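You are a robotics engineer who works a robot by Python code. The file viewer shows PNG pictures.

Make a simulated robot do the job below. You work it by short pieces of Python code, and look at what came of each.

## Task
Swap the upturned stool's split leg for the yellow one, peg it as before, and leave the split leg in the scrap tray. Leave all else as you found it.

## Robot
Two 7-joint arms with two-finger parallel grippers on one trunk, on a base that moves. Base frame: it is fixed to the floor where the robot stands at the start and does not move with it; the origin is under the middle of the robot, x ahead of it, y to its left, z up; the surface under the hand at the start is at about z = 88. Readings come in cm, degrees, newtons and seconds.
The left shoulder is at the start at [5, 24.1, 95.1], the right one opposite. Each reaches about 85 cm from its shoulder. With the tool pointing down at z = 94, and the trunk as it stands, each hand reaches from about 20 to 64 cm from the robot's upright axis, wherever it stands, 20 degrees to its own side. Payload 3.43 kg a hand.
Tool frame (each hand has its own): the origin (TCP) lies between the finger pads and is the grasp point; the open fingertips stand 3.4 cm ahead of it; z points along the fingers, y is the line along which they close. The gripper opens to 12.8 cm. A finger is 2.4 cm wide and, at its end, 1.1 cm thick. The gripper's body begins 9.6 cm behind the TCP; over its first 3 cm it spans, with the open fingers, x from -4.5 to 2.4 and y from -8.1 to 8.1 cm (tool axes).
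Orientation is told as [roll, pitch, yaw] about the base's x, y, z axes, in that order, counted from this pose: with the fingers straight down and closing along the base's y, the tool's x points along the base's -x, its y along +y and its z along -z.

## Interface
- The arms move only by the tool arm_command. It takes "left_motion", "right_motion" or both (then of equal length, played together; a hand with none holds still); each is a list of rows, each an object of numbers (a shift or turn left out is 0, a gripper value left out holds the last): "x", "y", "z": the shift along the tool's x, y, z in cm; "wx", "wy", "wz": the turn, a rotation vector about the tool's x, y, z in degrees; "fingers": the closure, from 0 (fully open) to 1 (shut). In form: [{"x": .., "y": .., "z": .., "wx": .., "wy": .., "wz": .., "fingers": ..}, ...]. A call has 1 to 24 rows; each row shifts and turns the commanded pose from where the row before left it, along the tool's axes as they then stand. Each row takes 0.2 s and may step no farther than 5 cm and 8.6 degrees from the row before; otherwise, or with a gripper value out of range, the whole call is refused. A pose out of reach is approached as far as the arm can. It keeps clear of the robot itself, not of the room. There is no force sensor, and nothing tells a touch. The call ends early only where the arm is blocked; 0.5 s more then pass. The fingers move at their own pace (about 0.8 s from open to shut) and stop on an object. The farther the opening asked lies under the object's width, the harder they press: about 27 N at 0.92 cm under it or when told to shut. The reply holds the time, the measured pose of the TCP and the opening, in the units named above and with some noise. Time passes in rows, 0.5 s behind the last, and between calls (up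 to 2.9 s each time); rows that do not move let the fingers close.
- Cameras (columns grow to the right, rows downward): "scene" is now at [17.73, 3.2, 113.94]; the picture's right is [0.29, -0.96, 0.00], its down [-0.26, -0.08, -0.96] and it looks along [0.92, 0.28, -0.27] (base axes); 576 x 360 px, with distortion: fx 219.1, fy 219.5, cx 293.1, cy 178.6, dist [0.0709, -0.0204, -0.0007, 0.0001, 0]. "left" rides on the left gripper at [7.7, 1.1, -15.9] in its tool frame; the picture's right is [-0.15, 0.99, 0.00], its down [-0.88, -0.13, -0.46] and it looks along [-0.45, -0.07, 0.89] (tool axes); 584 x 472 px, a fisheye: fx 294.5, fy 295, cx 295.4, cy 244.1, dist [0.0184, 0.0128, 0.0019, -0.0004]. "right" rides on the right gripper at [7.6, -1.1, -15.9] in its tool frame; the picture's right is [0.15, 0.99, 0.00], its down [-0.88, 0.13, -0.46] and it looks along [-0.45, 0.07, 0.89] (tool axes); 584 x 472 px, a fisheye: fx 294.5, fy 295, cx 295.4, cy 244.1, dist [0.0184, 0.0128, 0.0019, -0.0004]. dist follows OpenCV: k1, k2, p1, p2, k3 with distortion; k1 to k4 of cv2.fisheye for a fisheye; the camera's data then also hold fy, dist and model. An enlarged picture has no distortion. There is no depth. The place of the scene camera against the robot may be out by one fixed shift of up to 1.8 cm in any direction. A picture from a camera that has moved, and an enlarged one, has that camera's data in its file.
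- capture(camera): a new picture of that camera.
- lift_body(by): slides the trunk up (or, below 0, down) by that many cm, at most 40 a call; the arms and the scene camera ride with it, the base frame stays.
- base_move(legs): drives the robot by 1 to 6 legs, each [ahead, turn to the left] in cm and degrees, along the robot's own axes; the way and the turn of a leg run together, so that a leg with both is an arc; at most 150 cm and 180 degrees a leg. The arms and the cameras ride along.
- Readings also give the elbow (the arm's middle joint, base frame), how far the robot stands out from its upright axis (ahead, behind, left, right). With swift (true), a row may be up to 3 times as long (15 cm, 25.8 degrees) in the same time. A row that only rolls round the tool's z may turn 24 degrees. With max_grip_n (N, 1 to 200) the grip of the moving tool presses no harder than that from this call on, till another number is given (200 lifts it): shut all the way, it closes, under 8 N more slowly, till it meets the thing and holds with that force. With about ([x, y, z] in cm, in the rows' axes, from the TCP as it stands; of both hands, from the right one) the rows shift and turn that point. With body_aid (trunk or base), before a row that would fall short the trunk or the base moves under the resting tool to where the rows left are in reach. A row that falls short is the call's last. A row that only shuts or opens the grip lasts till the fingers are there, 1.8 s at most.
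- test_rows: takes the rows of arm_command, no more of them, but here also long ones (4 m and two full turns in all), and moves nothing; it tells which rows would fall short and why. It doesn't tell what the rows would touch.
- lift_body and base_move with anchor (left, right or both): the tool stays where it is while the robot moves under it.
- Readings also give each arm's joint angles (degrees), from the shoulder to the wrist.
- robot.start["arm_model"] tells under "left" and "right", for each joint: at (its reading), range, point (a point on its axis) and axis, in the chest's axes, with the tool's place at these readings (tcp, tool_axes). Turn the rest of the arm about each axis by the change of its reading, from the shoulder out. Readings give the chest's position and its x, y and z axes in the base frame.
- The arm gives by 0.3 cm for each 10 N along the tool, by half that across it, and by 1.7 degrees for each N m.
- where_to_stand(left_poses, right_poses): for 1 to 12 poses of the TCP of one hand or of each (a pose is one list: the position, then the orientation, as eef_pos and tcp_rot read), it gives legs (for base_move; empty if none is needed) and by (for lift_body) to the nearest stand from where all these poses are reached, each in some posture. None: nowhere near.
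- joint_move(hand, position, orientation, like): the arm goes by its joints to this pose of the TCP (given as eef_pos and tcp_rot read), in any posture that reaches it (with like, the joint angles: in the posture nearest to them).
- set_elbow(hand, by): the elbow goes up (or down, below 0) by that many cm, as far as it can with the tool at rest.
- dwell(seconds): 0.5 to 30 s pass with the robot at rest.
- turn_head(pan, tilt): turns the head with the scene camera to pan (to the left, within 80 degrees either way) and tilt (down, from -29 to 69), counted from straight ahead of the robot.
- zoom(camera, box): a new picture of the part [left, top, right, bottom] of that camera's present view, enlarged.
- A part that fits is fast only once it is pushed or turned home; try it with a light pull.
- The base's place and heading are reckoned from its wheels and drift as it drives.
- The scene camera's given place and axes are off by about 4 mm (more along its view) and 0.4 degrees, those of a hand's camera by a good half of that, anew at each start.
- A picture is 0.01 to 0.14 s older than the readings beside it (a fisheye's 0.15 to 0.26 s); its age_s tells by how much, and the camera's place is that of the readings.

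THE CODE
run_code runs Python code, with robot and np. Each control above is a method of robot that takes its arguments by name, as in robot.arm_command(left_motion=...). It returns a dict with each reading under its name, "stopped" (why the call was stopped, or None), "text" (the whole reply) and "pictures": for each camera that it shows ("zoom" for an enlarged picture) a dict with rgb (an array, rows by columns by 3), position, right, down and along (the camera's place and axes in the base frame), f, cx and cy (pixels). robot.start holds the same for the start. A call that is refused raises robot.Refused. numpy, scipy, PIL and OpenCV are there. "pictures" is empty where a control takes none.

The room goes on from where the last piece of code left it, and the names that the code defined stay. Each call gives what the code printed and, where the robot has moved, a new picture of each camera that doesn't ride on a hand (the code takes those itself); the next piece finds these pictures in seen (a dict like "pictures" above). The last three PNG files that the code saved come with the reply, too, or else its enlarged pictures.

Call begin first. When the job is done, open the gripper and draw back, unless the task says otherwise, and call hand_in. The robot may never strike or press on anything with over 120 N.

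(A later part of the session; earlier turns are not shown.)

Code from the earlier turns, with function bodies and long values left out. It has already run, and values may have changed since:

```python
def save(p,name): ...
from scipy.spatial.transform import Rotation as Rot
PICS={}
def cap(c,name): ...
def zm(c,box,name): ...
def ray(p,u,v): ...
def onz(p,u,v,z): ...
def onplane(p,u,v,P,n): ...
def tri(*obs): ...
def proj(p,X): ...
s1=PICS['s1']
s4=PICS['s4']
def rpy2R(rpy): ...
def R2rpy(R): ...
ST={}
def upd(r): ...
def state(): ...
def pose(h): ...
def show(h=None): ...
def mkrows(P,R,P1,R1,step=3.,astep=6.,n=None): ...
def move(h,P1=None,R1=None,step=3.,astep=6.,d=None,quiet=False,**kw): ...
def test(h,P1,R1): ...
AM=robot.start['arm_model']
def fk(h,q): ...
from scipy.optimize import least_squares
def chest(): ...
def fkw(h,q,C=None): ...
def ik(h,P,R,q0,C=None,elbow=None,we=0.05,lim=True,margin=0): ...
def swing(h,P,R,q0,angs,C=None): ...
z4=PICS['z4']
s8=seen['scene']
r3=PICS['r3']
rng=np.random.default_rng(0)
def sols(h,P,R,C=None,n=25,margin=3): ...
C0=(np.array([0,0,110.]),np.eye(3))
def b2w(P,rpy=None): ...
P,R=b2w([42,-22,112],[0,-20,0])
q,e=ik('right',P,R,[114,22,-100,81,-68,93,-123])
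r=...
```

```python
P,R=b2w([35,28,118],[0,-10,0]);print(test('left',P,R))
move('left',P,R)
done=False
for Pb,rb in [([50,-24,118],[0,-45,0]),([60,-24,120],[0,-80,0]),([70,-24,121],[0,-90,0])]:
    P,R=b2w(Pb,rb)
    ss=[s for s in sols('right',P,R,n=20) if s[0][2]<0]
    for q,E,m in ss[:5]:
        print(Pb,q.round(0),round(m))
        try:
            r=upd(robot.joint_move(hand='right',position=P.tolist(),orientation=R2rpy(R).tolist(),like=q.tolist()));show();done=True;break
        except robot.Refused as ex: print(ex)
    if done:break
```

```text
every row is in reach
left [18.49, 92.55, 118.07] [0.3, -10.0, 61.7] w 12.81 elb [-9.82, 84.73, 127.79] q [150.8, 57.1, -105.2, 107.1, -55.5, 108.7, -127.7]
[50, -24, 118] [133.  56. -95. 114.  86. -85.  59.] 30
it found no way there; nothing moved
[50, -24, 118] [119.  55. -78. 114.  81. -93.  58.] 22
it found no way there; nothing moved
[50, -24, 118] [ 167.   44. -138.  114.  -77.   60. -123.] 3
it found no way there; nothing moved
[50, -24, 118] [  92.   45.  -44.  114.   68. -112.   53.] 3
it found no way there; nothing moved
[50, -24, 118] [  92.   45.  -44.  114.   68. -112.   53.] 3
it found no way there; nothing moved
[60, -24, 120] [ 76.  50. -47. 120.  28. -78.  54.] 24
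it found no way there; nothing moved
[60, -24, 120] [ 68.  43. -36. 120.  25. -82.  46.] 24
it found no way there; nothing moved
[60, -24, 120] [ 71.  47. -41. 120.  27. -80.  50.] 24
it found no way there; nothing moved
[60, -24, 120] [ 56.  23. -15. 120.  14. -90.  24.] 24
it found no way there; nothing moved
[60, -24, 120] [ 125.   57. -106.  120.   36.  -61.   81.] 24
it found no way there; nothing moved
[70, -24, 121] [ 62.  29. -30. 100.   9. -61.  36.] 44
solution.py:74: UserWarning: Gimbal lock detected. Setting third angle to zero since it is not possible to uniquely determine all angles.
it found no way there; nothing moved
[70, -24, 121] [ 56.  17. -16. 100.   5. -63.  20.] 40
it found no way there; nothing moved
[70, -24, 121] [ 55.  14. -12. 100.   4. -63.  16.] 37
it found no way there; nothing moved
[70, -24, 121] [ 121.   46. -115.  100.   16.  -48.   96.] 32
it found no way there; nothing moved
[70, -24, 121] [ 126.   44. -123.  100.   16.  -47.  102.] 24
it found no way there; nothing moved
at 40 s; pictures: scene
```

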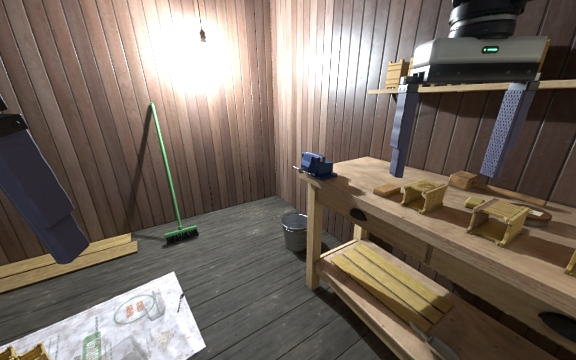

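```python
import warnings;warnings.filterwarnings('ignore')
upd(robot.base_move(legs=[[0,20]]))
P,R=b2w([78,-32,122],[0,-70,0]);t=test('right',P,R);print(t)
if 'every row' in t:
    move('right',P,R)
```

```text
every row is in reach
right [69.45, 121.07, 122.02] [0.0, -69.9, 81.5] w 12.81 elb [49.53, 74.04, 130.8] q [131.1, -11.7, 138.3, 59.6, 94.8, 30.8, 116.2]
at 44 s; pictures: scene
```

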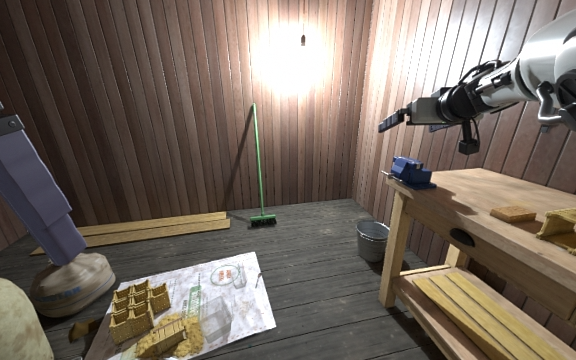

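```python
done=False
for Pb,rb in [([78,-32,122],[0,-70,0]),([82,-32,122],[0,-80,0]),([70,-32,118],[0,-60,0])]:
    P,R=b2w(Pb,rb)
    ss=[s for s in sols('right',P,R,n=30) if s[0][2]<0]
    for q,E,m in ss[:8]:
        print(Pb,q.round(0),round(m))
        try:
            r=upd(robot.joint_move(hand='right',position=P.tolist(),orientation=R2rpy(R).tolist(),like=q.tolist()));show();done=True;break
        except robot.Refused as ex: print(ex)
    if done:break
```

```text
[78, -32, 122] [ 98.  36. -66.  60.  53. -53.  26.] 58
it found no way there; nothing moved
[78, -32, 122] [ 87.  28. -38.  60.  37. -62.  15.] 51
it found no way there; nothing moved
[78, -32, 122] [114.  37. -98.  60.  70. -41.  34.] 49
left [3.72, 87.07, 118.19] [0.2, -10.0, 81.7] w 12.81 elb [-20.54, 69.86, 127.75] q [150.9, 57.0, -105.1, 106.8, -55.4, 109.0, -127.8]
right [69.42, 121.01, 122.12] [0.2, -70.1, 81.4] w 12.81 elb [71.53, 70.27, 122.77] q [116.3, 37.0, -103.4, 59.8, 73.0, -39.3, 35.2]
base [26.25, 48.57, 81.5] chest [26.3, 48.25, 111.7] out [81.9, 28.0, 55.8, 47.6] t 53.6
at 54 s; pictures: scene
```

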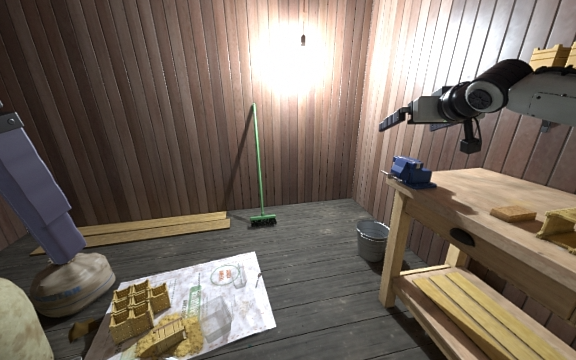

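```python
P,R=b2w([36,-24,113],[0,0,0]);t=test('right',P,R);print(t)
if 'every row' in t: move('right',P,R)
P,R=b2w([34,22,113],[0,0,0]);t=test('left',P,R);print(t)
if 'every row' in t: move('left',P,R)
show()
```

```text
every row is in reach
right [55.12, 80.63, 112.92] [0.0, -0.2, 81.1] w 12.81 elb [75.64, 60.77, 127.22] q [137.5, 50.8, -101.5, 106.3, 126.0, -106.1, 57.8]
every row is in reach
left [9.45, 85.41, 112.98] [0.0, 0.0, 81.2] w 12.81 elb [-16.88, 73.31, 128.72] q [143.9, 49.3, -107.0, 109.7, -49.5, 102.2, -120.6]
left [9.45, 85.41, 112.98] [0.0, 0.0, 81.2] w 12.81 elb [-16.88, 73.31, 128.72] q [143.9, 49.3, -107.0, 109.7, -49.5, 102.2, -120.6]
right [55.09, 80.66, 112.93] [-0.2, 0.0, 81.3] w 12.81 elb [75.25, 60.52, 127.05] q [137.4, 50.6, -101.6, 106.0, 126.0, -106.2, 57.7]
base [26.25, 48.57, 81.5] chest [26.14, 48.29, 111.73] out [41.0, 28.0, 53.1, 53.5] t 58.8
at 59 s; pictures: scene
```

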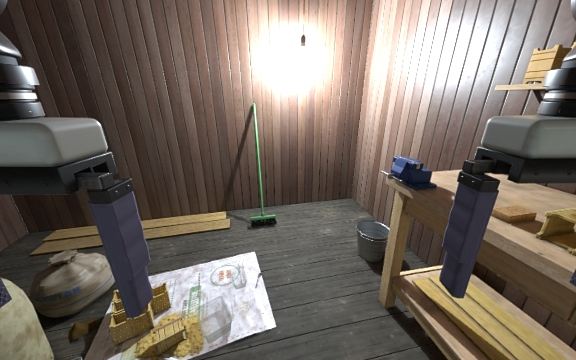

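```python
upd(robot.lift_body(by=-3))
r=upd(robot.base_move(legs=[[12,0],[0,-78]]));show()
if not r['stopped']:
    upd(robot.turn_head(pan=-30,tilt=30));cap('scene','s9')
    r=upd(robot.base_move(legs=[[38,0]]));show()
```

```text
left [61.34, 83.77, 110.01] [-0.1, 0.0, 2.5] w 12.81 elb [44.15, 107.24, 125.94] q [144.0, 49.2, -107.3, 109.8, -49.4, 102.0, -120.6]
right [65.39, 38.2, 109.89] [-0.1, 0.0, 2.5] w 12.81 elb [49.54, 14.29, 124.19] q [137.8, 50.6, -102.2, 106.2, 126.1, -105.8, 57.5]
base [27.94, 59.91, 2.7] chest [28.12, 60.07, 108.87] out [41.0, 28.0, 53.1, 53.5] t 64.3
left [98.9, 85.7, 109.96] [0.0, 0.1, 2.7] w 12.81 elb [81.69, 109.24, 126.11] q [144.1, 49.3, -107.3, 109.9, -49.4, 102.0, -120.6]
right [103.14, 40.15, 109.85] [-0.2, 0.1, 2.8] w 12.81 elb [87.71, 16.27, 124.09] q [137.8, 50.5, -102.2, 106.1, 126.1, -105.8, 57.5]
base [65.51, 61.72, 2.9] chest [65.68, 61.88, 108.93] out [41.1, 28.0, 53.1, 53.5] t 68.3
at 68 s; pictures: scene, s9.png
```

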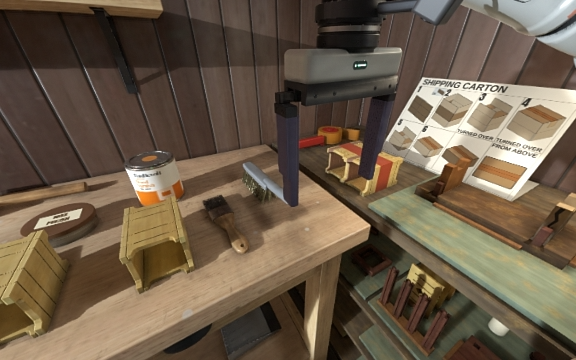

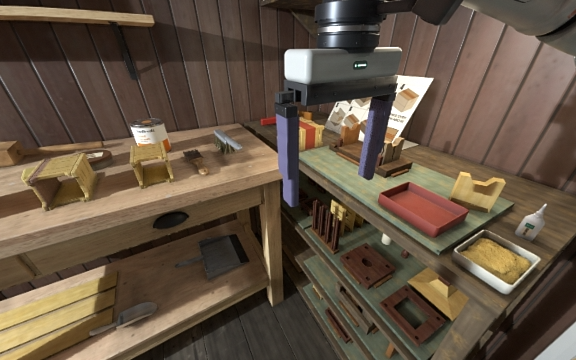

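```python
r=upd(robot.base_move(legs=[[0,-88]]));show()
upd(robot.turn_head(pan=10,tilt=28));s=cap('scene','s10')
print(proj(s,[[90,-5,95],[70,-5,95]]))
```

```text
left [89.9, 29.14, 109.83] [0.0, 0.0, -86.5] w 12.81 elb [113.04, 46.93, 126.28] q [143.9, 49.3, -107.2, 109.8, -49.5, 102.0, -120.6]
right [44.44, 24.16, 109.94] [-0.2, 0.0, -86.6] w 12.81 elb [20.31, 39.49, 124.29] q [137.7, 50.6, -102.1, 106.1, 126.0, -105.8, 57.5]
base [65.89, 61.85, -86.6] chest [65.69, 61.88, 108.93] out [41.0, 28.0, 53.1, 53.5] t 72.4
[[260.71 184.99]
 [333.29 194.04]]
at 74 s; pictures: scene, s10.png
```

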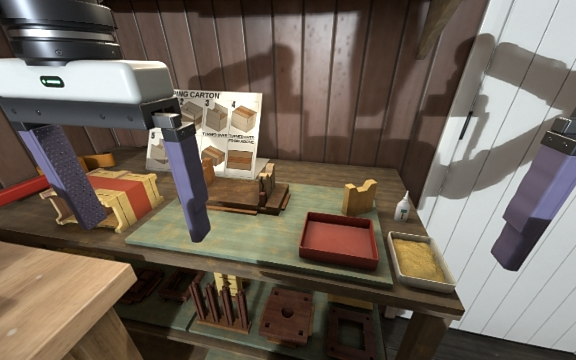

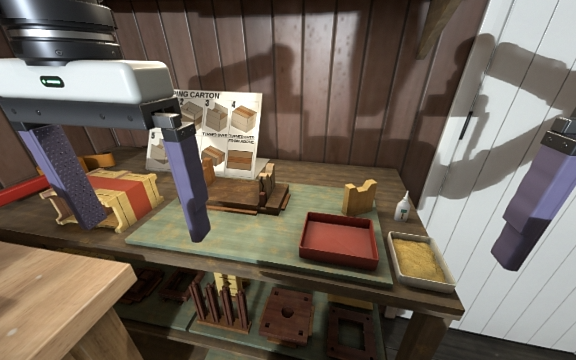

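```python
move('left',[101,30,110],[0,0,-87])
cap('scene','s11')
zm('scene',[180,145,300,225],'z5')
zm('scene',[235,160,305,220],'z6')
zm('scene',[325,170,395,225],'z7')
```

```text
left [100.9, 29.94, 110.04] [0.0, 0.1, -87.2] w 12.81 elb [118.1, 51.19, 120.44] q [145.0, 64.9, -108.0, 107.5, -57.6, 113.5, -135.0]
at 75 s; pictures: scene, z5.png, z6.png, z7.png
```

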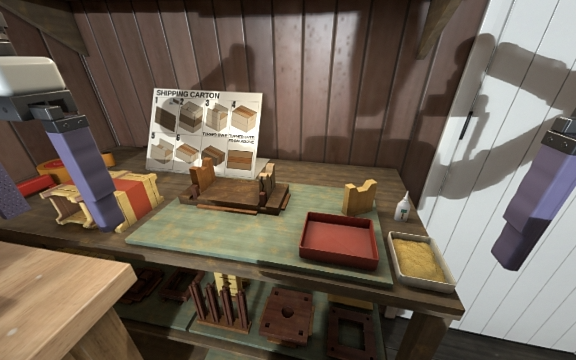

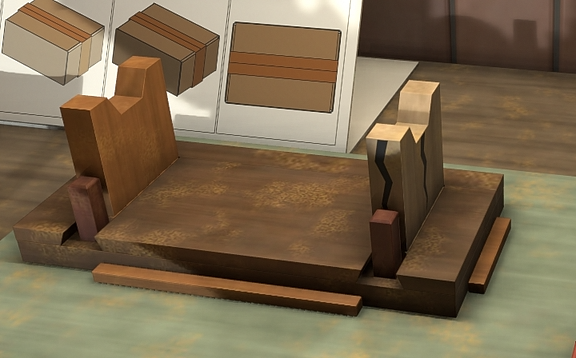

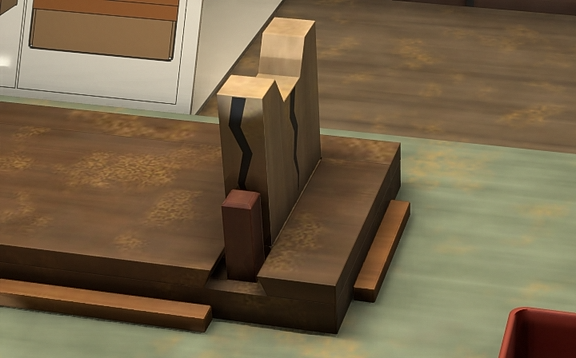

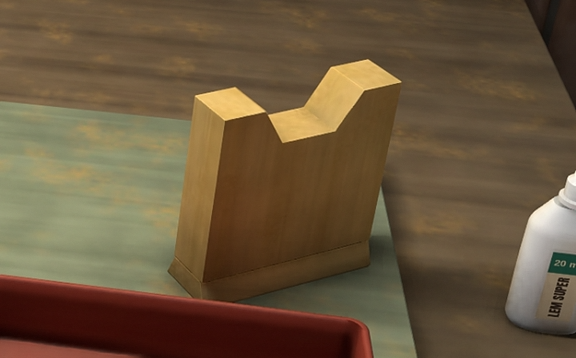

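```python
zm('scene',[285,200,465,300],'z8')
upd(robot.turn_head(pan=10,tilt=-10));cap('scene','s12')
```

```text
at 77 s; pictures: scene, z8.png, s12.png
```

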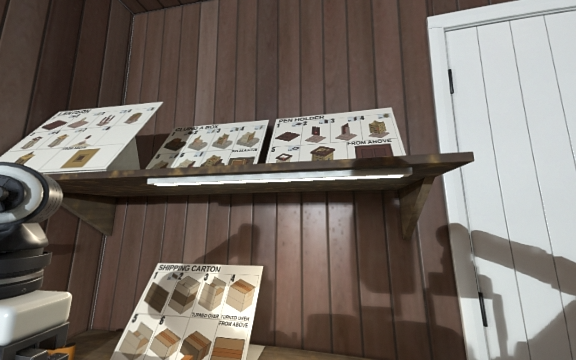

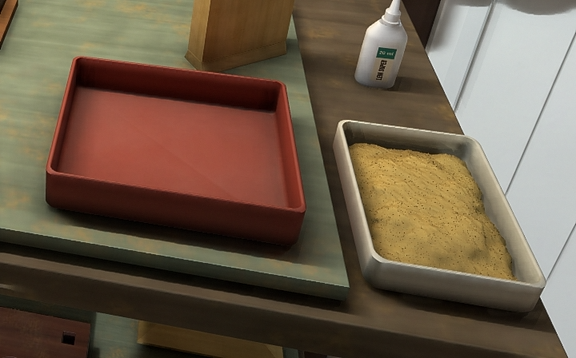

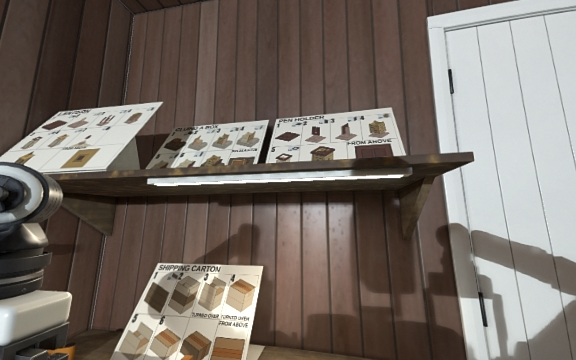

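```python
s12=PICS['s12'];s11=PICS['s11'];z5=PICS['z5'];z6=PICS['z6'];z7=PICS['z7'];z1=PICS['z1'];z2=PICS['z2'];z8=PICS['z8']
print('shelf corner',tri((s12,474,160),(s1,198,83)))
print('lamp near',tri((s12,403,177),(s1,213,121)),'far',tri((s12,153,185),(s1,206,184)))
print('split top near-right corner',tri((z6,265,98),(z2,226,106)))
print('seat near-right bottom',tri((z6,336,334),(z2,191,300)))
print('seat near-right top',tri((z6,337,286),(z2,191,253)))
print('seat far-right top',tri((z6,402,142),(z2,422,246)))
print('yel top',tri((z7,402,82),(z4,291,59)), tri((z7,193,95),(z4,171,35)))
print('mat corner',tri((s11,393,281),(PICS['s3'],194,231)))
print('tray',[onz(z8,u,v,93.5) for u,v in [(76,57),(285,82),(305,210),(47,167)]])
print('bench2 corner',tri((s11,132,265),(PICS['s9'],280,168)))
```

```text
shelf corner (array([ 48.08,   0.7 , 141.68]), array([1.02, 1.02]))
lamp near (array([ 57.9 ,  -1.92, 140.26]), array([0.24, 0.24])) far (array([114.78,   0.19, 140.43]), array([0.14, 0.14]))
split top near-right corner (array([ 86.11,   0.28, 100.91]), array([0.09, 0.09]))
seat near-right bottom (array([82.83,  2.35, 91.36]), array([0.2, 0.2]))
seat near-right top (array([82.72,  2.28, 93.84]), array([0.26, 0.26]))
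seat far-right top (array([83.04, -9.63, 93.92]), array([0.15, 0.15]))
yel top (array([59.87, -7.16, 99.36]), array([0.72, 0.72])) (array([67.42, -1.96, 99.48]), array([0.3, 0.3]))
mat corner (array([58.2 , 14.79, 91.47]), array([0.38, 0.38]))
tray [array([75.31,  2.03, 93.5 ]), array([60.73,  1.45, 93.5 ]), array([60.43, 12.93, 93.5 ]), array([75.06, 13.14, 93.5 ])]
bench2 corner (array([100.17,  28.6 ,  94.84]), array([3.15, 3.15]))
at 77 s; pictures: none, as the robot has not moved
```

```python
def Cof(x,y,th,z): return (np.array([x,y,z],float),Rot.from_euler('z',th,degrees=True).as_matrix())
qr=np.array(ST['right_joint angles']);ql=np.array(ST['left_joint angles'])
for (x,y,th,z) in [(70,43,-87,109),(70,43,-70,109),(70,45,-65,109),(68,43,-70,113)]:
    C=Cof(x,y,th,z);print((x,y,th,z))
    for h,P,R in [('right',[87,-4,98],[0,0,-90]),('right',[87,9,98],[0,0,-90]),('right',[87,-4,107],[0,0,-90]),('right',[68,7,96],[0,0,-90]),('right',[64,-5,96],[0,0,-135]),('right',[64,-5,106],[0,0,-135]),('left',[87,2,97],[0,0,-90]),('left',[87,2,106],[0,0,-90]),('left',[105,15,105],[0,0,-90])]:
        q,e=ik(h,np.array(P,float),R,qr if h=='right' else ql,C,margin=2)
        print('  ',h,P,R,q.round(0),round(e,2),fkw(h,q,C)[2][3])
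```

```text
(70, 43, -87, 109)
   right [87, -4, 98] [0, 0, -90] [106. -21. -90.  40. 105. -97.  65.] 0.31 [ 60.54  10.38 117.  ]
   right [87, 9, 98] [0, 0, -90] [ 123.  -15. -101.   75.  127.  -82.   86.] 0.0 [ 57.31  12.45 124.85]
   right [87, -4, 107] [0, 0, -90] [ 117.  -21.  -90.   35.  113. -103.   62.] 1.84 [ 60.44  12.31 121.82]
   right [68, 7, 96] [0, 0, -90] [ 123.   20. -105.  110.  119.  -78.   86.] 0.0 [ 38.65  11.02 124.71]
   right [64, -5, 96] [0, 0, -135] [ 121.   20. -113.   88.  119.  -81.  107.] 0.0 [ 38.42  10.33 123.41]
   right [64, -5, 106] [0, 0, -135] [ 129.   18. -110.   78.  127.  -92.  102.] 0.0 [ 39.67  12.51 127.32]
   left [87, 2, 97] [0, 0, -90] [ 123.   36. -109.  106.  -64.   84. -119.] 0.0 [112.38  17.99 122.65]
   left [87, 2, 106] [0, 0, -90] [ 131.   34. -106.   98.  -56.   94. -123.] 0.0 [111.13  19.62 126.22]
   left [105, 15, 105] [0, 0, -90] [ 145.   75. -109.  122.  -59.  112. -132.] 0.0 [124.14  34.8  116.53]
(70, 43, -70, 109)
   right [87, -4, 98] [0, 0, -90] [ 117.    5. -108.   69.  120.  -87.   79.] 0.0 [ 57.88   3.44 122.39]
   right [87, 9, 98] [0, 0, -90] [ 125.    4. -105.   92.  125.  -79.   99.] 0.0 [ 57.5    5.72 126.37]
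   right [87, -4, 107] [0, 0, -90] [ 123.    2. -105.   58.  125.  -97.   74.] 0.0 [ 59.01   5.79 125.66]
   right [68, 7, 96] [0, 0, -90] [ 128.   40. -109.  125.  117.  -80.   97.] 0.0 [ 38.3    4.92 123.78]
   right [64, -5, 96] [0, 0, -135] [ 127.   46. -117.  107.  114.  -84.  119.] 0.0 [ 35.81   5.15 122.04]
   right [64, -5, 106] [0, 0, -135] [ 137.   42. -115.   97.  124.  -95.  114.] 0.0 [ 36.75   7.19 126.07]
   left [87, 2, 97] [0, 0, -90] [ 118.   13. -104.   88.  -63.   84. -130.] 0.0 [108.72  22.68 122.75]
   left [87, 2, 106] [0, 0, -90] [ 125.   11. -101.   79.  -55.   94. -135.] 0.0 [107.02  24.23 126.51]
   left [105, 15, 105] [0, 0, -90] [ 134.   51. -106.  109.  -59.   99. -143.] 0.0 [121.21  39.71 123.05]
(70, 45, -65, 109)
   right [87, -4, 98] [0, 0, -90] [ 117.   12. -109.   72.  119.  -87.   79.] 0.0 [ 57.82   3.22 122.27]
   right [87, 9, 98] [0, 0, -90] [ 125.   11. -107.   95.  124.  -79.  100.] 0.0 [ 57.49   5.31 126.02]
   right [87, -4, 107] [0, 0, -90] [ 123.    8. -106.   61.  124.  -97.   75.] 0.0 [ 58.91   5.47 125.59]
   right [68, 7, 96] [0, 0, -90] [ 129.   48. -111.  126.  116.  -83.   97.] 0.0 [ 38.13   5.   122.4 ]
   right [64, -5, 96] [0, 0, -135] [ 128.   53. -118.  107.  112.  -87.  118.] 0.0 [ 35.78   5.34 120.58]
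   right [64, -5, 106] [0, 0, -135] [ 138.   48. -116.   98.  121.  -98.  114.] 0.0 [ 36.88   6.97 124.61]
   left [87, 2, 97] [0, 0, -90] [ 116.    4. -104.   76.  -62.   86. -137.] 0.0 [106.11  25.18 121.96]
   left [87, 2, 106] [0, 0, -90] [ 123.    2. -101.   66.  -56.   95. -142.] 0.0 [104.04  26.46 125.66]
   left [105, 15, 105] [0, 0, -90] [ 129.   41. -105.  100.  -60.   97. -148.] 0.0 [119.34  41.04 124.11]
(68, 43, -70, 113)
   right [87, -4, 98] [0, 0, -90] [ 112.    2. -109.   67.  118.  -83.   79.] 0.0 [ 57.92   3.18 124.18]
   right [87, 9, 98] [0, 0, -90] [ 120.    0. -107.   90.  121.  -76.  101.] 0.0 [ 57.89   5.12 128.03]
   right [87, -4, 107] [0, 0, -90] [ 120.   -1. -106.   58.  123.  -93.   75.] 0.0 [ 58.54   5.28 127.81]
   right [68, 7, 96] [0, 0, -90] [ 122.   36. -110.  125.  111.  -76.  101.] 0.0 [ 38.93   3.12 126.2 ]
   right [64, -5, 96] [0, 0, -135] [ 122.   43. -118.  107.  111.  -79.  122.] 0.0 [ 35.68   3.65 124.79]
   right [64, -5, 106] [0, 0, -135] [ 132.   40. -116.  100.  121.  -89.  117.] 0.0 [ 35.99   5.91 129.13]
   left [87, 2, 97] [0, 0, -90] [ 114.   16. -107.   91.  -67.   81. -130.] 0.0 [108.46  22.67 124.66]
   left [87, 2, 106] [0, 0, -90] [ 122.   15. -103.   85.  -59.   90. -134.] 0.0 [107.21  24.25 128.72]
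   left [105, 15, 105] [0, 0, -90] [ 130.   55. -109.  112.  -64.   95. -146.] 0.0 [120.37  40.6  125.04]
at 77 s; pictures: none, as the robot has not moved
```

```python
P,R=b2w([29,-28,105],[0,0,-10]);t=test('right',P,R);print(t)
if 'every row' in t:
    move('right',P,R)
    move('left',d=[0,0,-3])
    upd(robot.turn_head(pan=5,tilt=38))
    r=upd(robot.base_move(legs=[[0,9],[18.5,0],[0,5]]));show()
```

```text
every row is in reach
right [39.41, 31.33, 105.06] [0.2, -0.4, -96.5] w 12.81 elb [14.4, 45.22, 118.57] q [140.7, 68.6, -102.4, 126.2, 125.8, -106.6, 71.1]
left [100.92, 30.04, 106.96] [0.2, -0.2, -87.3] w 12.81 elb [118.51, 51.69, 118.99] q [142.4, 67.6, -108.6, 112.2, -60.1, 110.6, -134.0]
!! STOPPED: stopped in leg 2: the robot was blocked (the scanner: something stands in the base's way); the commanded pose is now the measured one
left [109.38, 19.24, 107.16] [0.2, 0.1, -78.1] w 12.81 elb [123.3, 43.5, 119.39] q [144.7, 67.2, -111.2, 112.0, -59.6, 109.8, -134.5]
right [48.51, 10.78, 105.06] [0.1, -0.1, -87.4] w 12.81 elb [21.5, 20.54, 118.74] q [140.7, 68.3, -102.4, 125.9, 126.0, -106.8, 71.0]
base [69.82, 45.34, -77.2] chest [69.62, 45.27, 108.88] out [38.8, 28.0, 58.7, 58.6] t 86.6
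at 87 s; pictures: scene
```

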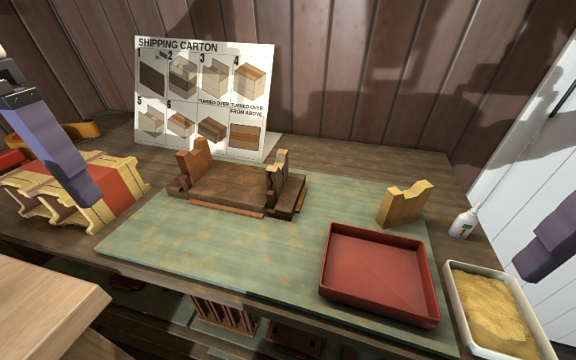

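```python
PICS['s13']=seen['scene']
qr=np.array(ST['right_joint angles']);ql=np.array(ST['left_joint angles'])
for (x,y,th,z) in [(69.8,45.3,-77.2,109),(69.8,45.3,-68,109)]:
    C=Cof(x,y,th,z);print((x,y,th,z))
    for h,P,R in [('right',[87,-5,98],[0,0,-90]),('right',[87,9,98],[0,0,-90]),('right',[87,-5,107],[0,0,-90]),('right',[64,-5,96],[0,0,-135]),('left',[87,2,97],[0,0,-90]),('left',[87,-5,107],[0,0,-90]),('left',[64,-5,96],[0,0,-135]),('right',[87,2,106],[0,0,-90])]:
        q,e=ik(h,np.array(P,float),R,qr if h=='right' else ql,C,margin=2)
        print('  ',h,P,R,q.round(0),round(e,2),fkw(h,q,C)[2][3])
zm('scene',[245,140,325,230],'z9')
zm('scene',[160,130,240,210],'z10')
```

```text
(69.8, 45.3, -77.2, 109)
   right [87, -5, 98] [0, 0, -90] [ 112.   -9. -106.   46.  119.  -92.   65.] 0.0 [ 60.47   9.02 119.72]
   right [87, 9, 98] [0, 0, -90] [ 121.   -4. -102.   81.  123.  -83.   92.] 0.0 [ 57.07   9.84 124.31]
   right [87, -5, 107] [0, 0, -90] [ 118.  -17. -104.   26.  122. -104.   57.] 0.0 [ 63.89  12.27 122.15]
   right [64, -5, 96] [0, 0, -135] [ 120.   34. -113.   94.  115.  -84.  111.] 0.0 [ 37.31   8.65 121.86]
   left [87, 2, 97] [0, 0, -90] [ 119.   21. -108.   90.  -63.   84. -129.] 0.0 [109.19  22.18 122.8 ]
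   left [87, -5, 107] [0, 0, -90] [ 122.    7. -105.   56.  -58.   99. -145.] 0.0 [102.29  20.25 124.87]
   left [64, -5, 96] [0, 0, -135] [ 101.  -21.  -84.   45.  -85.   97. -170.] 1.83 [ 87.91  15.9  114.55]
   right [87, 2, 106] [0, 0, -90] [ 123.   -7. -101.   57.  125.  -96.   75.] 0.0 [ 58.69  11.14 125.27]
(69.8, 45.3, -68, 109)
   right [87, -5, 98] [0, 0, -90] [ 114.    7. -107.   63.  117.  -89.   75.] 0.0 [ 58.49   4.52 121.09]
   right [87, 9, 98] [0, 0, -90] [ 122.    8. -104.   91.  122.  -82.   99.] 0.0 [ 57.25   6.13 124.87]
   right [87, -5, 107] [0, 0, -90] [ 121.    2. -104.   51.  122. -100.   69.] 0.0 [ 60.09   6.91 124.43]
   right [64, -5, 96] [0, 0, -135] [ 124.   48. -115.  104.  112.  -86.  117.] 0.0 [ 36.07   6.08 120.71]
   left [87, 2, 97] [0, 0, -90] [ 116.    8. -105.   79.  -62.   85. -136.] 0.0 [106.69  24.66 122.34]
   left [87, -5, 107] [0, 0, -90] [ 119.  -10. -105.   36.  -57.  102. -156.] 0.0 [ 97.27  22.3  123.27]
   left [64, -5, 96] [0, 0, -135] [ 104.  -21.  -88.   54.  -79.   88. -170.] 5.93 [ 92.25  19.46 115.91]
   right [87, 2, 106] [0, 0, -90] [ 124.    6. -103.   70.  125.  -94.   83.] 0.0 [ 57.57   7.1  126.18]
at 87 s; pictures: z9.png, z10.png
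```

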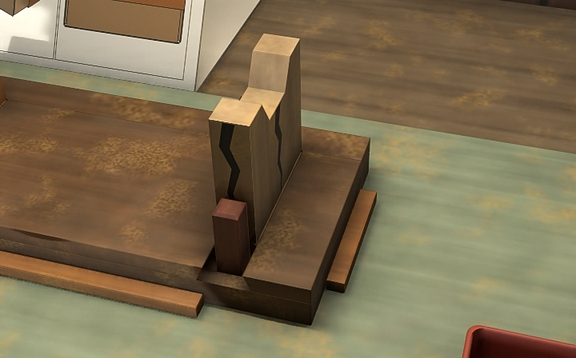

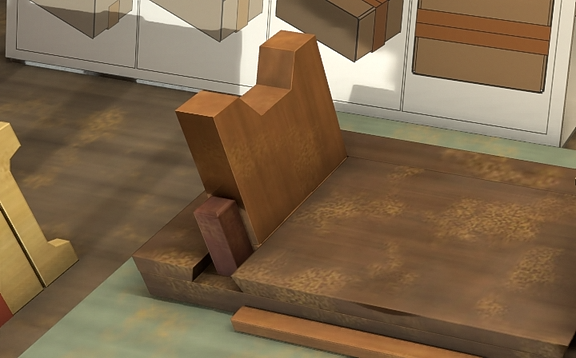

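```python
r=upd(robot.base_move(legs=[[0,7]]));show()
move('left',[92,12,107],[0,0,-90])
upd(robot.turn_head(pan=-5,tilt=40))
cap('left','l2')
```

```text
left [112.14, 24.32, 107.06] [0.3, -0.1, -70.8] w 12.81 elb [122.99, 49.94, 119.57] q [144.7, 67.2, -111.2, 112.0, -59.6, 109.8, -134.5]
right [52.91, 8.52, 104.99] [0.2, -0.1, -80.3] w 12.81 elb [25.27, 14.37, 118.82] q [140.6, 68.3, -102.4, 125.8, 126.0, -106.8, 71.0]
base [69.89, 45.03, -70.3] chest [69.59, 45.27, 108.88] out [38.8, 28.0, 58.7, 58.6] t 87.7
left [92.02, 12.08, 107.09] [0.0, 0.3, -90.0] w 12.81 elb [112.99, 33.17, 127.89] q [133.4, 27.6, -103.3, 98.6, -51.2, 93.1, -132.5]
at 91 s; pictures: scene, l2.png
```

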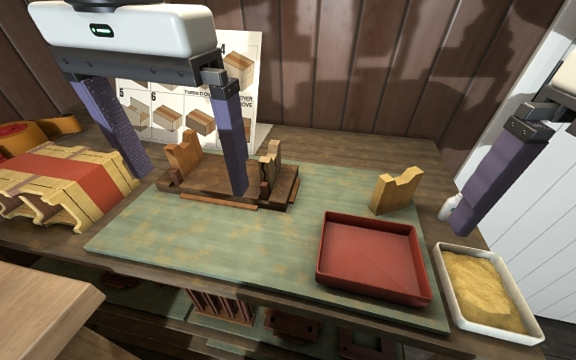

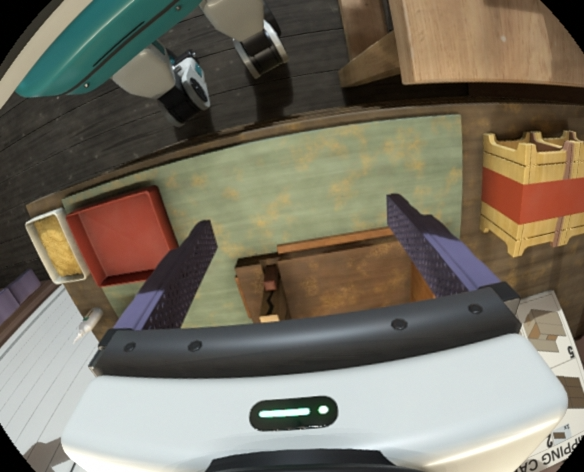

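```python
def look(c,X,half,name):
    p=robot.capture(camera=c)['pictures'][c];PICS[name+'_f']=p
    u,v=proj(p,X)[0];H,W=p['rgb'].shape[:2];hv=half*H/W
    u=np.clip(u,half,W-half);v=np.clip(v,hv,H-hv)
    z=zm(c,[u-half,v-hv,u+half,v+hv],name);z['tcp']={h:pose(h) for h in ('left','right')};return z
move('left',[87,8,106],[0,0,-90]);state()
z=look('left',[86.5,0,96],55,'a1');print({k:v for k,v in z.items() if k!='rgb'},z['rgb'].shape)
move('left',[92,8,106],[0,12,-90],quiet=True);state()
```

```text
left [86.89, 8.01, 105.93] [0.2, 0.0, -90.0] w 12.81 elb [108.2, 29.04, 128.05] q [130.2, 16.3, -103.3, 89.2, -51.8, 90.7, -131.3]
{'position': array([ 87.84,  15.53, 121.8 ]), 'right': array([ 0.99, -0.15,  0.  ]), 'down': array([-0.13, -0.88,  0.46]), 'along': array([-0.07, -0.45, -0.89]), 'f': 1521.7, 'cx': 245.2, 'cy': 187.8, 'age_s': 0.243, 'tcp': {'left': (array([ 86.89,   8.  , 105.95]), array([[-0.,  1.,  0.],
       [ 1.,  0., -0.],
       [-0.,  0., -1.]])), 'right': (array([ 52.95,   8.53, 105.  ]), array([[-0.17,  0.99,  0.  ],
       [ 0.99,  0.17, -0.  ],
       [-0.  ,  0.  , -1.  ]]))}} (584, 584, 3)
at 94 s; pictures: scene, a1.png
```

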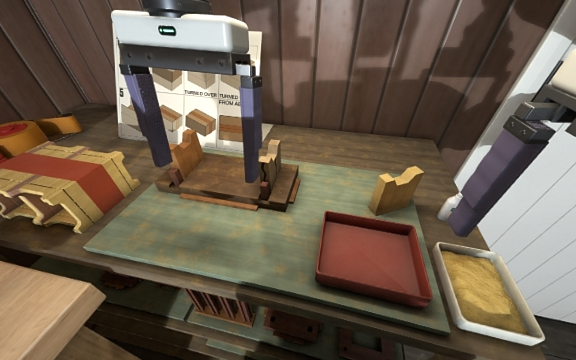

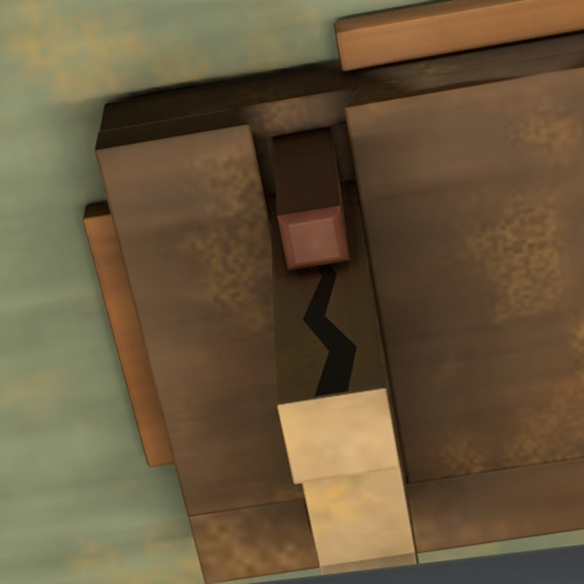

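```python
def look(c,X,half,name):
    p=robot.capture(camera=c)['pictures'][c];PICS[name+'_f']=p
    u,v=proj(p,X)[0];H,W=p['rgb'].shape[:2];hv=half*H/W if c=='scene' else half
    u=np.clip(u,half,W-half);v=np.clip(v,hv,H-hv)
    z=zm(c,[u-half,v-hv,u+half,v+hv],name);z['tcp']={h:pose(h) for h in ('left','right')};return z
def Rw(yaw,tx=0,ty=0):
    # tool down with yaw, then tilted about world x / y axes
    return Rot.from_euler('xy',[tx,ty],degrees=True).as_matrix()@rpy2R([0,0,yaw])
move('left',[93,5,106.5],Rw(-90,0,15));state();look('left',[86.5,0,96],55,'a2')
move('left',[81,5,106.5],Rw(-90,0,-12));state();look('left',[86.5,0,96],55,'a3')
move('left',[87,12,102],Rw(-90,-25,0));state();look('left',[86.5,0,96],55,'a4')
```

```text
left [92.95, 5.02, 106.37] [-15.0, -0.3, -90.3] w 12.81 elb [114.25, 30.48, 123.51] q [123.0, 28.1, -101.3, 82.7, -49.6, 89.9, -145.5]
left [80.94, 4.96, 106.39] [12.2, 0.3, -89.7] w 12.81 elb [97.88, 25.42, 128.85] q [131.8, -4.4, -105.5, 71.7, -52.5, 98.0, -130.5]
left [87.08, 11.91, 102.28] [-0.2, -25.2, -89.9] w 12.81 elb [113.06, 36.22, 129.77] q [140.7, 29.5, -107.4, 126.3, -73.0, 65.5, -107.1]
at 100 s; pictures: scene, a2.png, a3.png, a4.png
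```

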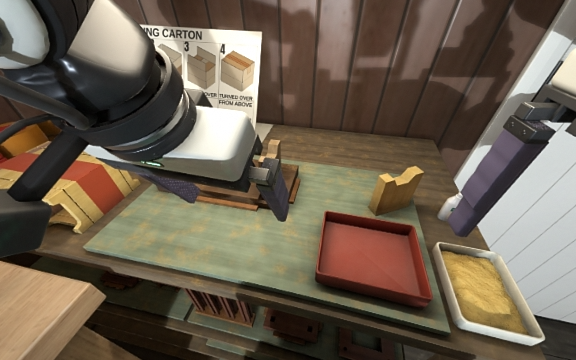

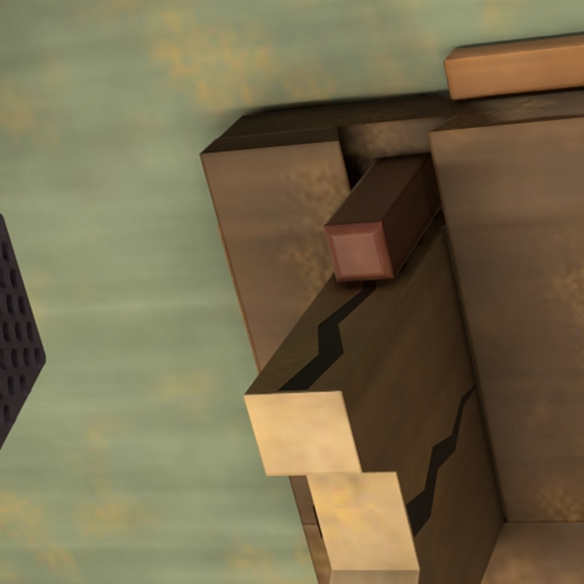

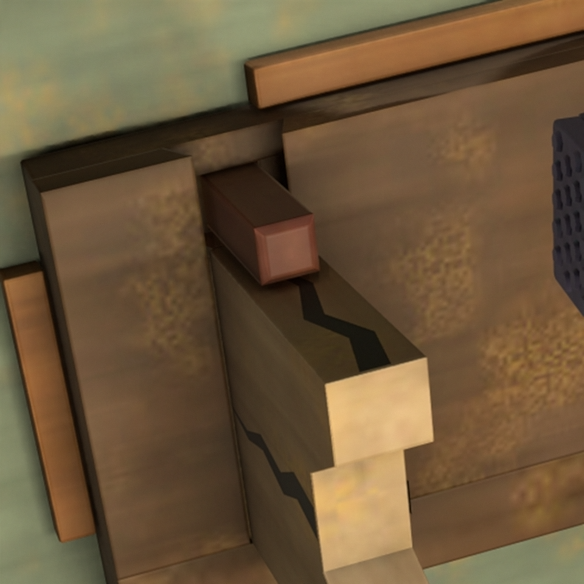

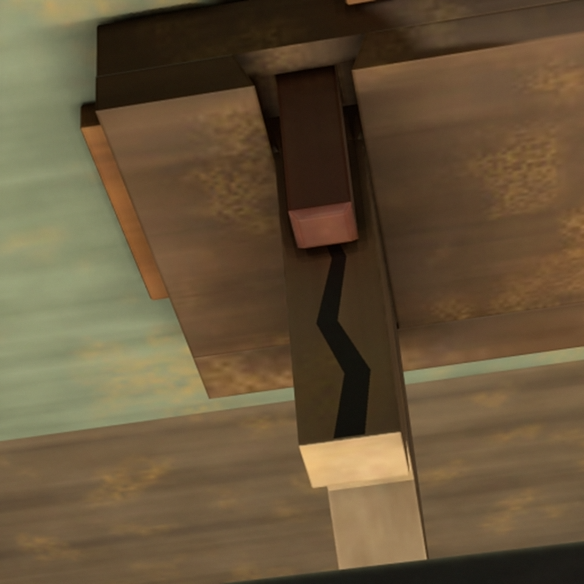

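```python
F={
'legTopL':dict(a1=(278,405),a2=(245,395),a3=(326,383),a4=(299,445)),
'legTopH':dict(a1=(386,389),a2=(342,391),a3=(427,358),a4=(401,432)),
'legNotchL':dict(a1=(294,484),a2=(266,475),a3=(333,466),a4=(312,488)),
'legNotchH':dict(a1=(398,467),a2=(361,472),a3=(433,442),a4=(411,477)),
'mouthL':dict(a1=(250,124),a2=(338,141),a3=(191,156),a4=(254,86)),
'mouthH':dict(a1=(346,108),a2=(430,132),a3=(283,133),a4=(353,70)),
'seatTop':dict(a1=(96,150),a2=(201,154),a3=(42,193),a4=(96,110)),
'seatBot':dict(a1=(105,104),a2=(243,115),a3=(22,161),a4=(98,27)),
'pegBaseL':dict(a1=(272,137),a2=(375,158),a3=(203,177),a4=(276,74)),
'pegBaseH':dict(a1=(331,127),a2=(430,153),a3=(256,163),a4=(334,65)),
'pegTopLn':dict(a1=(277,215),a2=(325,226),a3=(255,228),a4=(289,211)),
'pegTopHn':dict(a1=(341,204),a2=(382,222),a3=(313,213),a4=(353,201)),
'pegTopLf':dict(a1=(287,270),a2=(336,281),a3=(262,285)),
'pegTopHf':dict(a1=(349,260),a2=(393,278),a3=(319,271)),
'floorL':dict(a1=(232,110),a3=(165,148),a4=(239,52)),
'floorH':dict(a1=(359,88),a3=(283,119),a4=(360,35)),
'endL':dict(a1=(190,516),a3=(119,579),a4=(194,357)),
'endLeg':dict(a1=(407,483),a2=(505,522)),
}
G={}
for k,v in F.items():
    X,e=tri(*[(n,*uv) for n,uv in v.items()]);G[k]=X;print(k,X,e)
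```

```text
legTopL [86.23 -0.41 99.14] [0.14 0.16 0.13 0.16]
legTopH [88.19 -0.35 99.15] [0.14 0.16 0.13 0.17]
legNotchL [86.27 -2.18 99.17] [0.13 0.16 0.17 0.18]
legNotchH [88.24 -2.09 99.21] [0.16 0.17 0.13 0.21]
mouthL [86.06  1.79 91.77] [0.13 0.15 0.14 0.16]
mouthH [88.18  1.86 91.74] [0.15 0.17 0.14 0.17]
seatTop [82.64  1.66 91.75] [0.15 0.17 0.11 0.14]
seatBot [82.66  1.65 89.25] [0.17 0.2  0.11 0.17]
pegBaseL [86.48  0.95 90.79] [0.17 0.14 0.08 0.14]
pegBaseH [87.79  0.99 90.76] [0.14 0.15 0.11 0.15]
pegTopLn [86.51  0.96 94.54] [0.16 0.17 0.13 0.16]
pegTopHn [87.81  1.01 94.53] [0.14 0.14 0.14 0.18]
pegTopLf [86.49 -0.41 94.28] [0.14 0.08 0.1 ]
pegTopHf [87.79 -0.39 94.24] [0.12 0.07 0.09]
floorL [85.67  1.87 90.96] [0.14 0.1  0.21]
floorH [88.4   2.04 91.1 ] [0.03 0.09 0.09]
endL [82.99 -8.31 92.09] [0.06 0.1  0.13]
endLeg [88.35 -8.94 91.02] [0.03 0.03]
at 100 s; pictures: none, as the robot has not moved
```

```python
move('left',[87,6,105],Rw(-90),quiet=True)
t=test('left',[84,3,105],Rw(-150));print(t)
move('left',[84,3,105],Rw(-150));state();look('left',[86.5,0,96],60,'a5')
t=test('left',[91,3,105],Rw(-25));print(t)
move('left',[91,3,105],Rw(-25));state();look('left',[86.5,0,96],60,'a6')
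move('left',[87,-1,105],Rw(-90,12,0));state();look('left',[86.5,-3,96],75,'a7')
```

```text
left hand would fall short: row 9, 10 (row 9: joint 6, 7 at its end (1 is at the shoulder); short by 0.5 cm and 6.0 degrees; another posture of the arm reaches the last pose; with body_aid the robot looks for a place from which the rows are in reach)
6.2, 125.7, -106.5, 71.1]
right_elbow: [25.21, 14.59, 118.84]
left joints allow a turn about the tool's z of: [0.0, -350.0]
trunk travel left (down, up): [-25.9, 14.2]
robot x, y, heading: [69.9, 45.03, -70.3]
stands out: [52.2, 28.0, 32.5, 58.7]
chest position: [69.63, 45.25, 109.03]
chest axes: [[0.339, -0.9408, -0.0001], [0.9408, 0.339, 0.0001], [0.0, -0.0001, 1.0]]
head pan, tilt: [-5.0, 40.0]
left [84.62, 3.76, 104.84] [0.2, 0.0, -137.7] w 12.81 elb [105.67, 20.78, 115.63] q [100.7, 6.4, -67.6, 78.1, -84.0, 115.0, -172.3]
every row is in reach
left [90.89, 2.76, 105.05] [-0.1, 0.1, -25.1] w 12.81 elb [109.53, 25.96, 123.33] q [118.9, 16.4, -95.7, 77.4, -63.4, 98.4, -73.2]
left [87.03, -0.94, 105.03] [-0.1, 11.8, -90.0] w 12.81 elb [99.48, 20.42, 120.94] q [113.6, -4.3, -95.0, 42.9, -62.6, 112.8, -149.4]
at 112 s; pictures: scene, a5.png, a6.png, a7.png
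```

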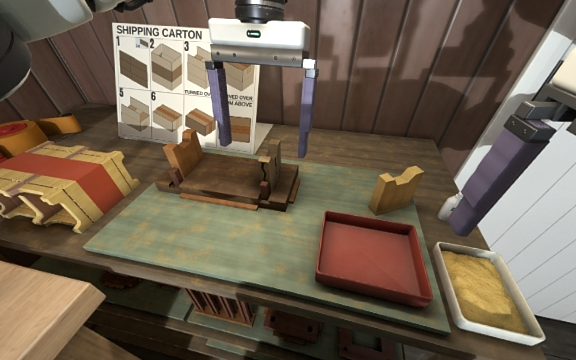

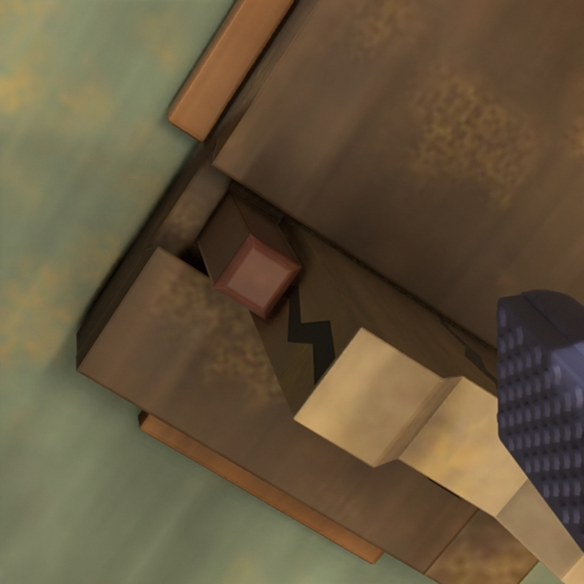

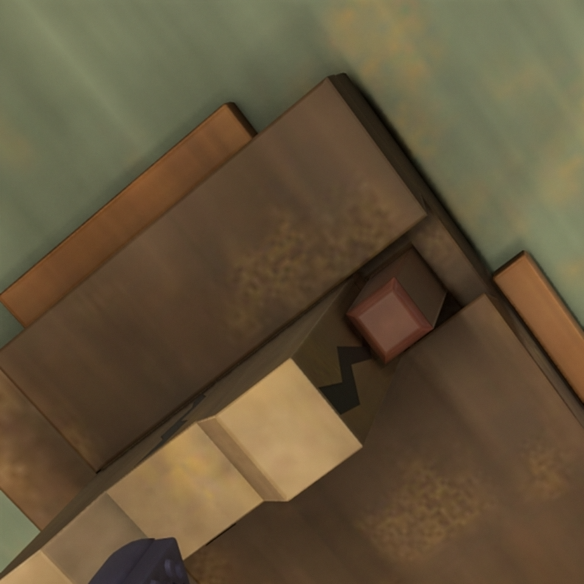

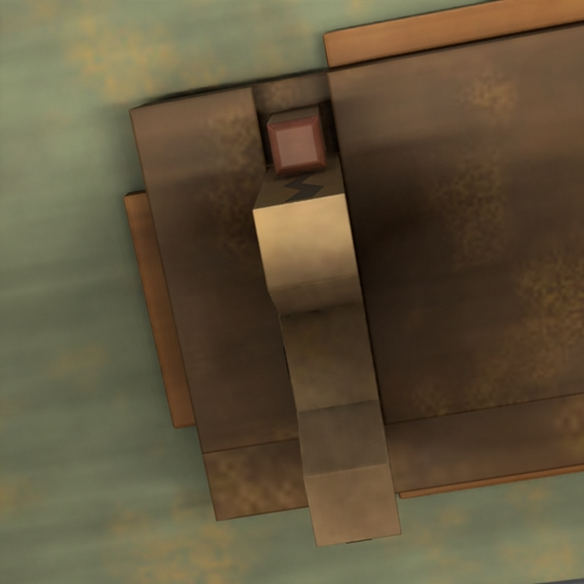

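```python
add={'legTopL':dict(a5=(294,418),a6=(290,359),a7=(253,210)),
'legTopH':dict(a5=(361,327),a6=(362,446),a7=(344,194)),
'legNotchL':dict(a5=(375,467),a6=(216,416)),
'legNotchH':dict(a5=(443,378),a6=(286,502)),
'mouthL':dict(a5=(160,247),a6=(426,213),a7=(252,87)),
'mouthH':dict(a5=(213,164),a6=(486,294),a7=(328,72)),
'seatTop':dict(a5=(77,369),a6=(328,78),a7=(130,110)),
'pegTopLn':dict(a5=(215,287),a6=(395,277),a7=(267,122)),
'pegTopHn':dict(a5=(251,234),a6=(434,327),a7=(319,115)),
'pegTopLf':dict(a5=(267,319),a6=(346,315),a7=(275,177)),
'pegTopHf':dict(a5=(302,267),a6=(385,364),a7=(327,168)),
'pegBaseL':dict(a5=(197,241),a6=(412,245)),
'pegBaseH':dict(a5=(232,182),a6=(446,291)),
'endL':dict(a5=(425,573),a7=(202,453)),
}
for k,v in add.items(): F[k].update(v)
F.pop('endLeg',None)
HE={'left':np.zeros(6),'right':np.zeros(6)}
def corr(p,he):
    A=np.stack([p['right'],p['down'],p['along']],1);q=dict(p)
    q['position']=np.array(p['position'])+A@he[:3];B=A@Rot.from_rotvec(np.radians(he[3:])).as_matrix()
    q['right'],q['down'],q['along']=B[:,0],B[:,1],B[:,2];return q
def bundle(F,hand_of,free=('left',),sp=0.04,sr=0.1,fixed={}):
    names=[k for k in F if k not in fixed];views=sorted({n for v in F.values() for n in v})
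    X0=np.array([tri(*[(n,*uv) for n,uv in F[k].items()])[0] for k in names]).reshape(-1,3)
    nh=len(free)
    def unpack(x):
        he=dict(HE);
        for i,h in enumerate(free):he[h]=x[6*i:6*i+6]
        return he,x[6*nh:6*nh+6*len(views)].reshape(-1,6),x[6*nh+6*len(views):].reshape(-1,3)
    def f(x):
        he,dv,X=unpack(x);Pc={n:corr(PICS[n],he[hand_of(n)]+dv[i]) for i,n in enumerate(views)};e=[]
        XX=dict(fixed);XX.update(zip(names,X))
        for k in F:
            for n,uv in F[k].items(): e.append((proj(Pc[n],XX[k])[0]-uv)/1.2)
        e.append((dv/np.array([sp]*3+[sr]*3)).ravel())
        for h in free:e.append(he[h]/np.array([.3]*3+[.3]*3))
        return np.concatenate(e)
    s=least_squares(f,np.concatenate([np.zeros(6*nh+6*len(views)),X0.ravel()]),loss='soft_l1',f_scale=2)
    he,dv,X=unpack(s.x);cov=np.linalg.inv(s.jac.T@s.jac);sd=np.sqrt(np.diag(cov))
    print('rms',np.sqrt(np.mean(s.fun**2)),'he',{h:he[h] for h in free},'sd',sd[:6*nh]);print(dict(zip(views,dv)))
    return he,dict(zip(names,X)),dict(zip(views,dv))
he,G,DV=bundle(F,lambda n:'left')
for k in G:print(k,G[k])
```

```text
rms 0.8186919444575731 he {'left': array([-0.26, -0.35, -0.29,  0.19, -0.31,  0.3 ])} sd [0.07 0.11 0.27 0.11 0.15 0.18]
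{'a1': array([ 0.04, -0.02,  0.04,  0.04,  0.16,  0.03]), 'a2': array([-0.05, -0.01, -0.  , -0.  , -0.14,  0.01]), 'a3': array([ 0.02,  0.05, -0.03, -0.09,  0.04,  0.03]), 'a4': array([-0.04, -0.01, -0.  ,  0.04, -0.11, -0.03]), 'a5': array([-0.01, -0.02, -0.02,  0.08, -0.06,  0.  ]), 'a6': array([ 0.  , -0.01,  0.  ,  0.02, -0.01,  0.  ]), 'a7': array([ 0.03,  0.03,  0.01, -0.07,  0.1 , -0.01])}
legTopL [85.85  0.11 99.05]
legTopH [87.82  0.17 99.07]
legNotchL [85.89 -1.67 99.08]
legNotchH [87.87 -1.61 99.1 ]
mouthL [85.69  2.36 91.68]
mouthH [87.83  2.44 91.7 ]
seatTop [82.29  2.27 91.68]
seatBot [82.29  2.26 89.18]
pegBaseL [86.11  1.52 90.71]
pegBaseH [87.44  1.54 90.66]
pegTopLn [86.15  1.52 94.47]
pegTopHn [87.44  1.55 94.45]
pegTopLf [86.17  0.22 94.48]
pegTopHf [87.46  0.25 94.46]
floorL [85.37  2.3  90.6 ]
floorH [88.13  2.46 90.77]
endL [82.58 -8.01 91.67]
at 112 s; pictures: none, as the robot has not moved
```

```python
HE['left']=he['left']
move('left',[90,8,105],Rw(-90),quiet=True)
move('left',[108,18,106],Rw(-80))
print(test('right',[66,10,105],Rw(-90)))
move('right',[66,10,105],Rw(-90),quiet=True)
move('right',[86.8,6,104.5],Rw(-88.4));state();look('right',[86.8,0,96],55,'b1')
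move('right',[82,4,104.5],Rw(-135));state();look('right',[86.8,0,96],60,'b2')
move('right',[86,11,102],Rw(-90,-22,0));state();look('right',[86.8,0,96],55,'b3')
```

```text
left [108.05, 17.96, 106.06] [-0.1, 0.2, -80.4] w 12.81 elb [122.24, 42.03, 119.34] q [123.0, 56.0, -91.8, 106.3, -64.0, 108.9, -135.8]
every row is in reach
right [86.77, 6.08, 104.58] [0.3, 0.1, -88.3] w 12.81 elb [56.81, 8.36, 126.88] q [126.1, 4.4, -102.4, 77.0, 127.0, -90.0, 86.8]
right [82.12, 3.92, 104.28] [0.0, -0.2, -135.4] w 12.81 elb [52.58, 9.16, 129.12] q [132.8, 11.1, -112.0, 84.4, 132.7, -85.1, 128.1]
right [85.65, 11.14, 102.0] [0.0, -22.0, -89.6] w 12.81 elb [57.77, 13.04, 131.56] q [138.3, 0.1, -104.5, 100.7, 116.0, -79.5, 111.0]
at 124 s; pictures: scene, b1.png, b2.png, b3.png
```

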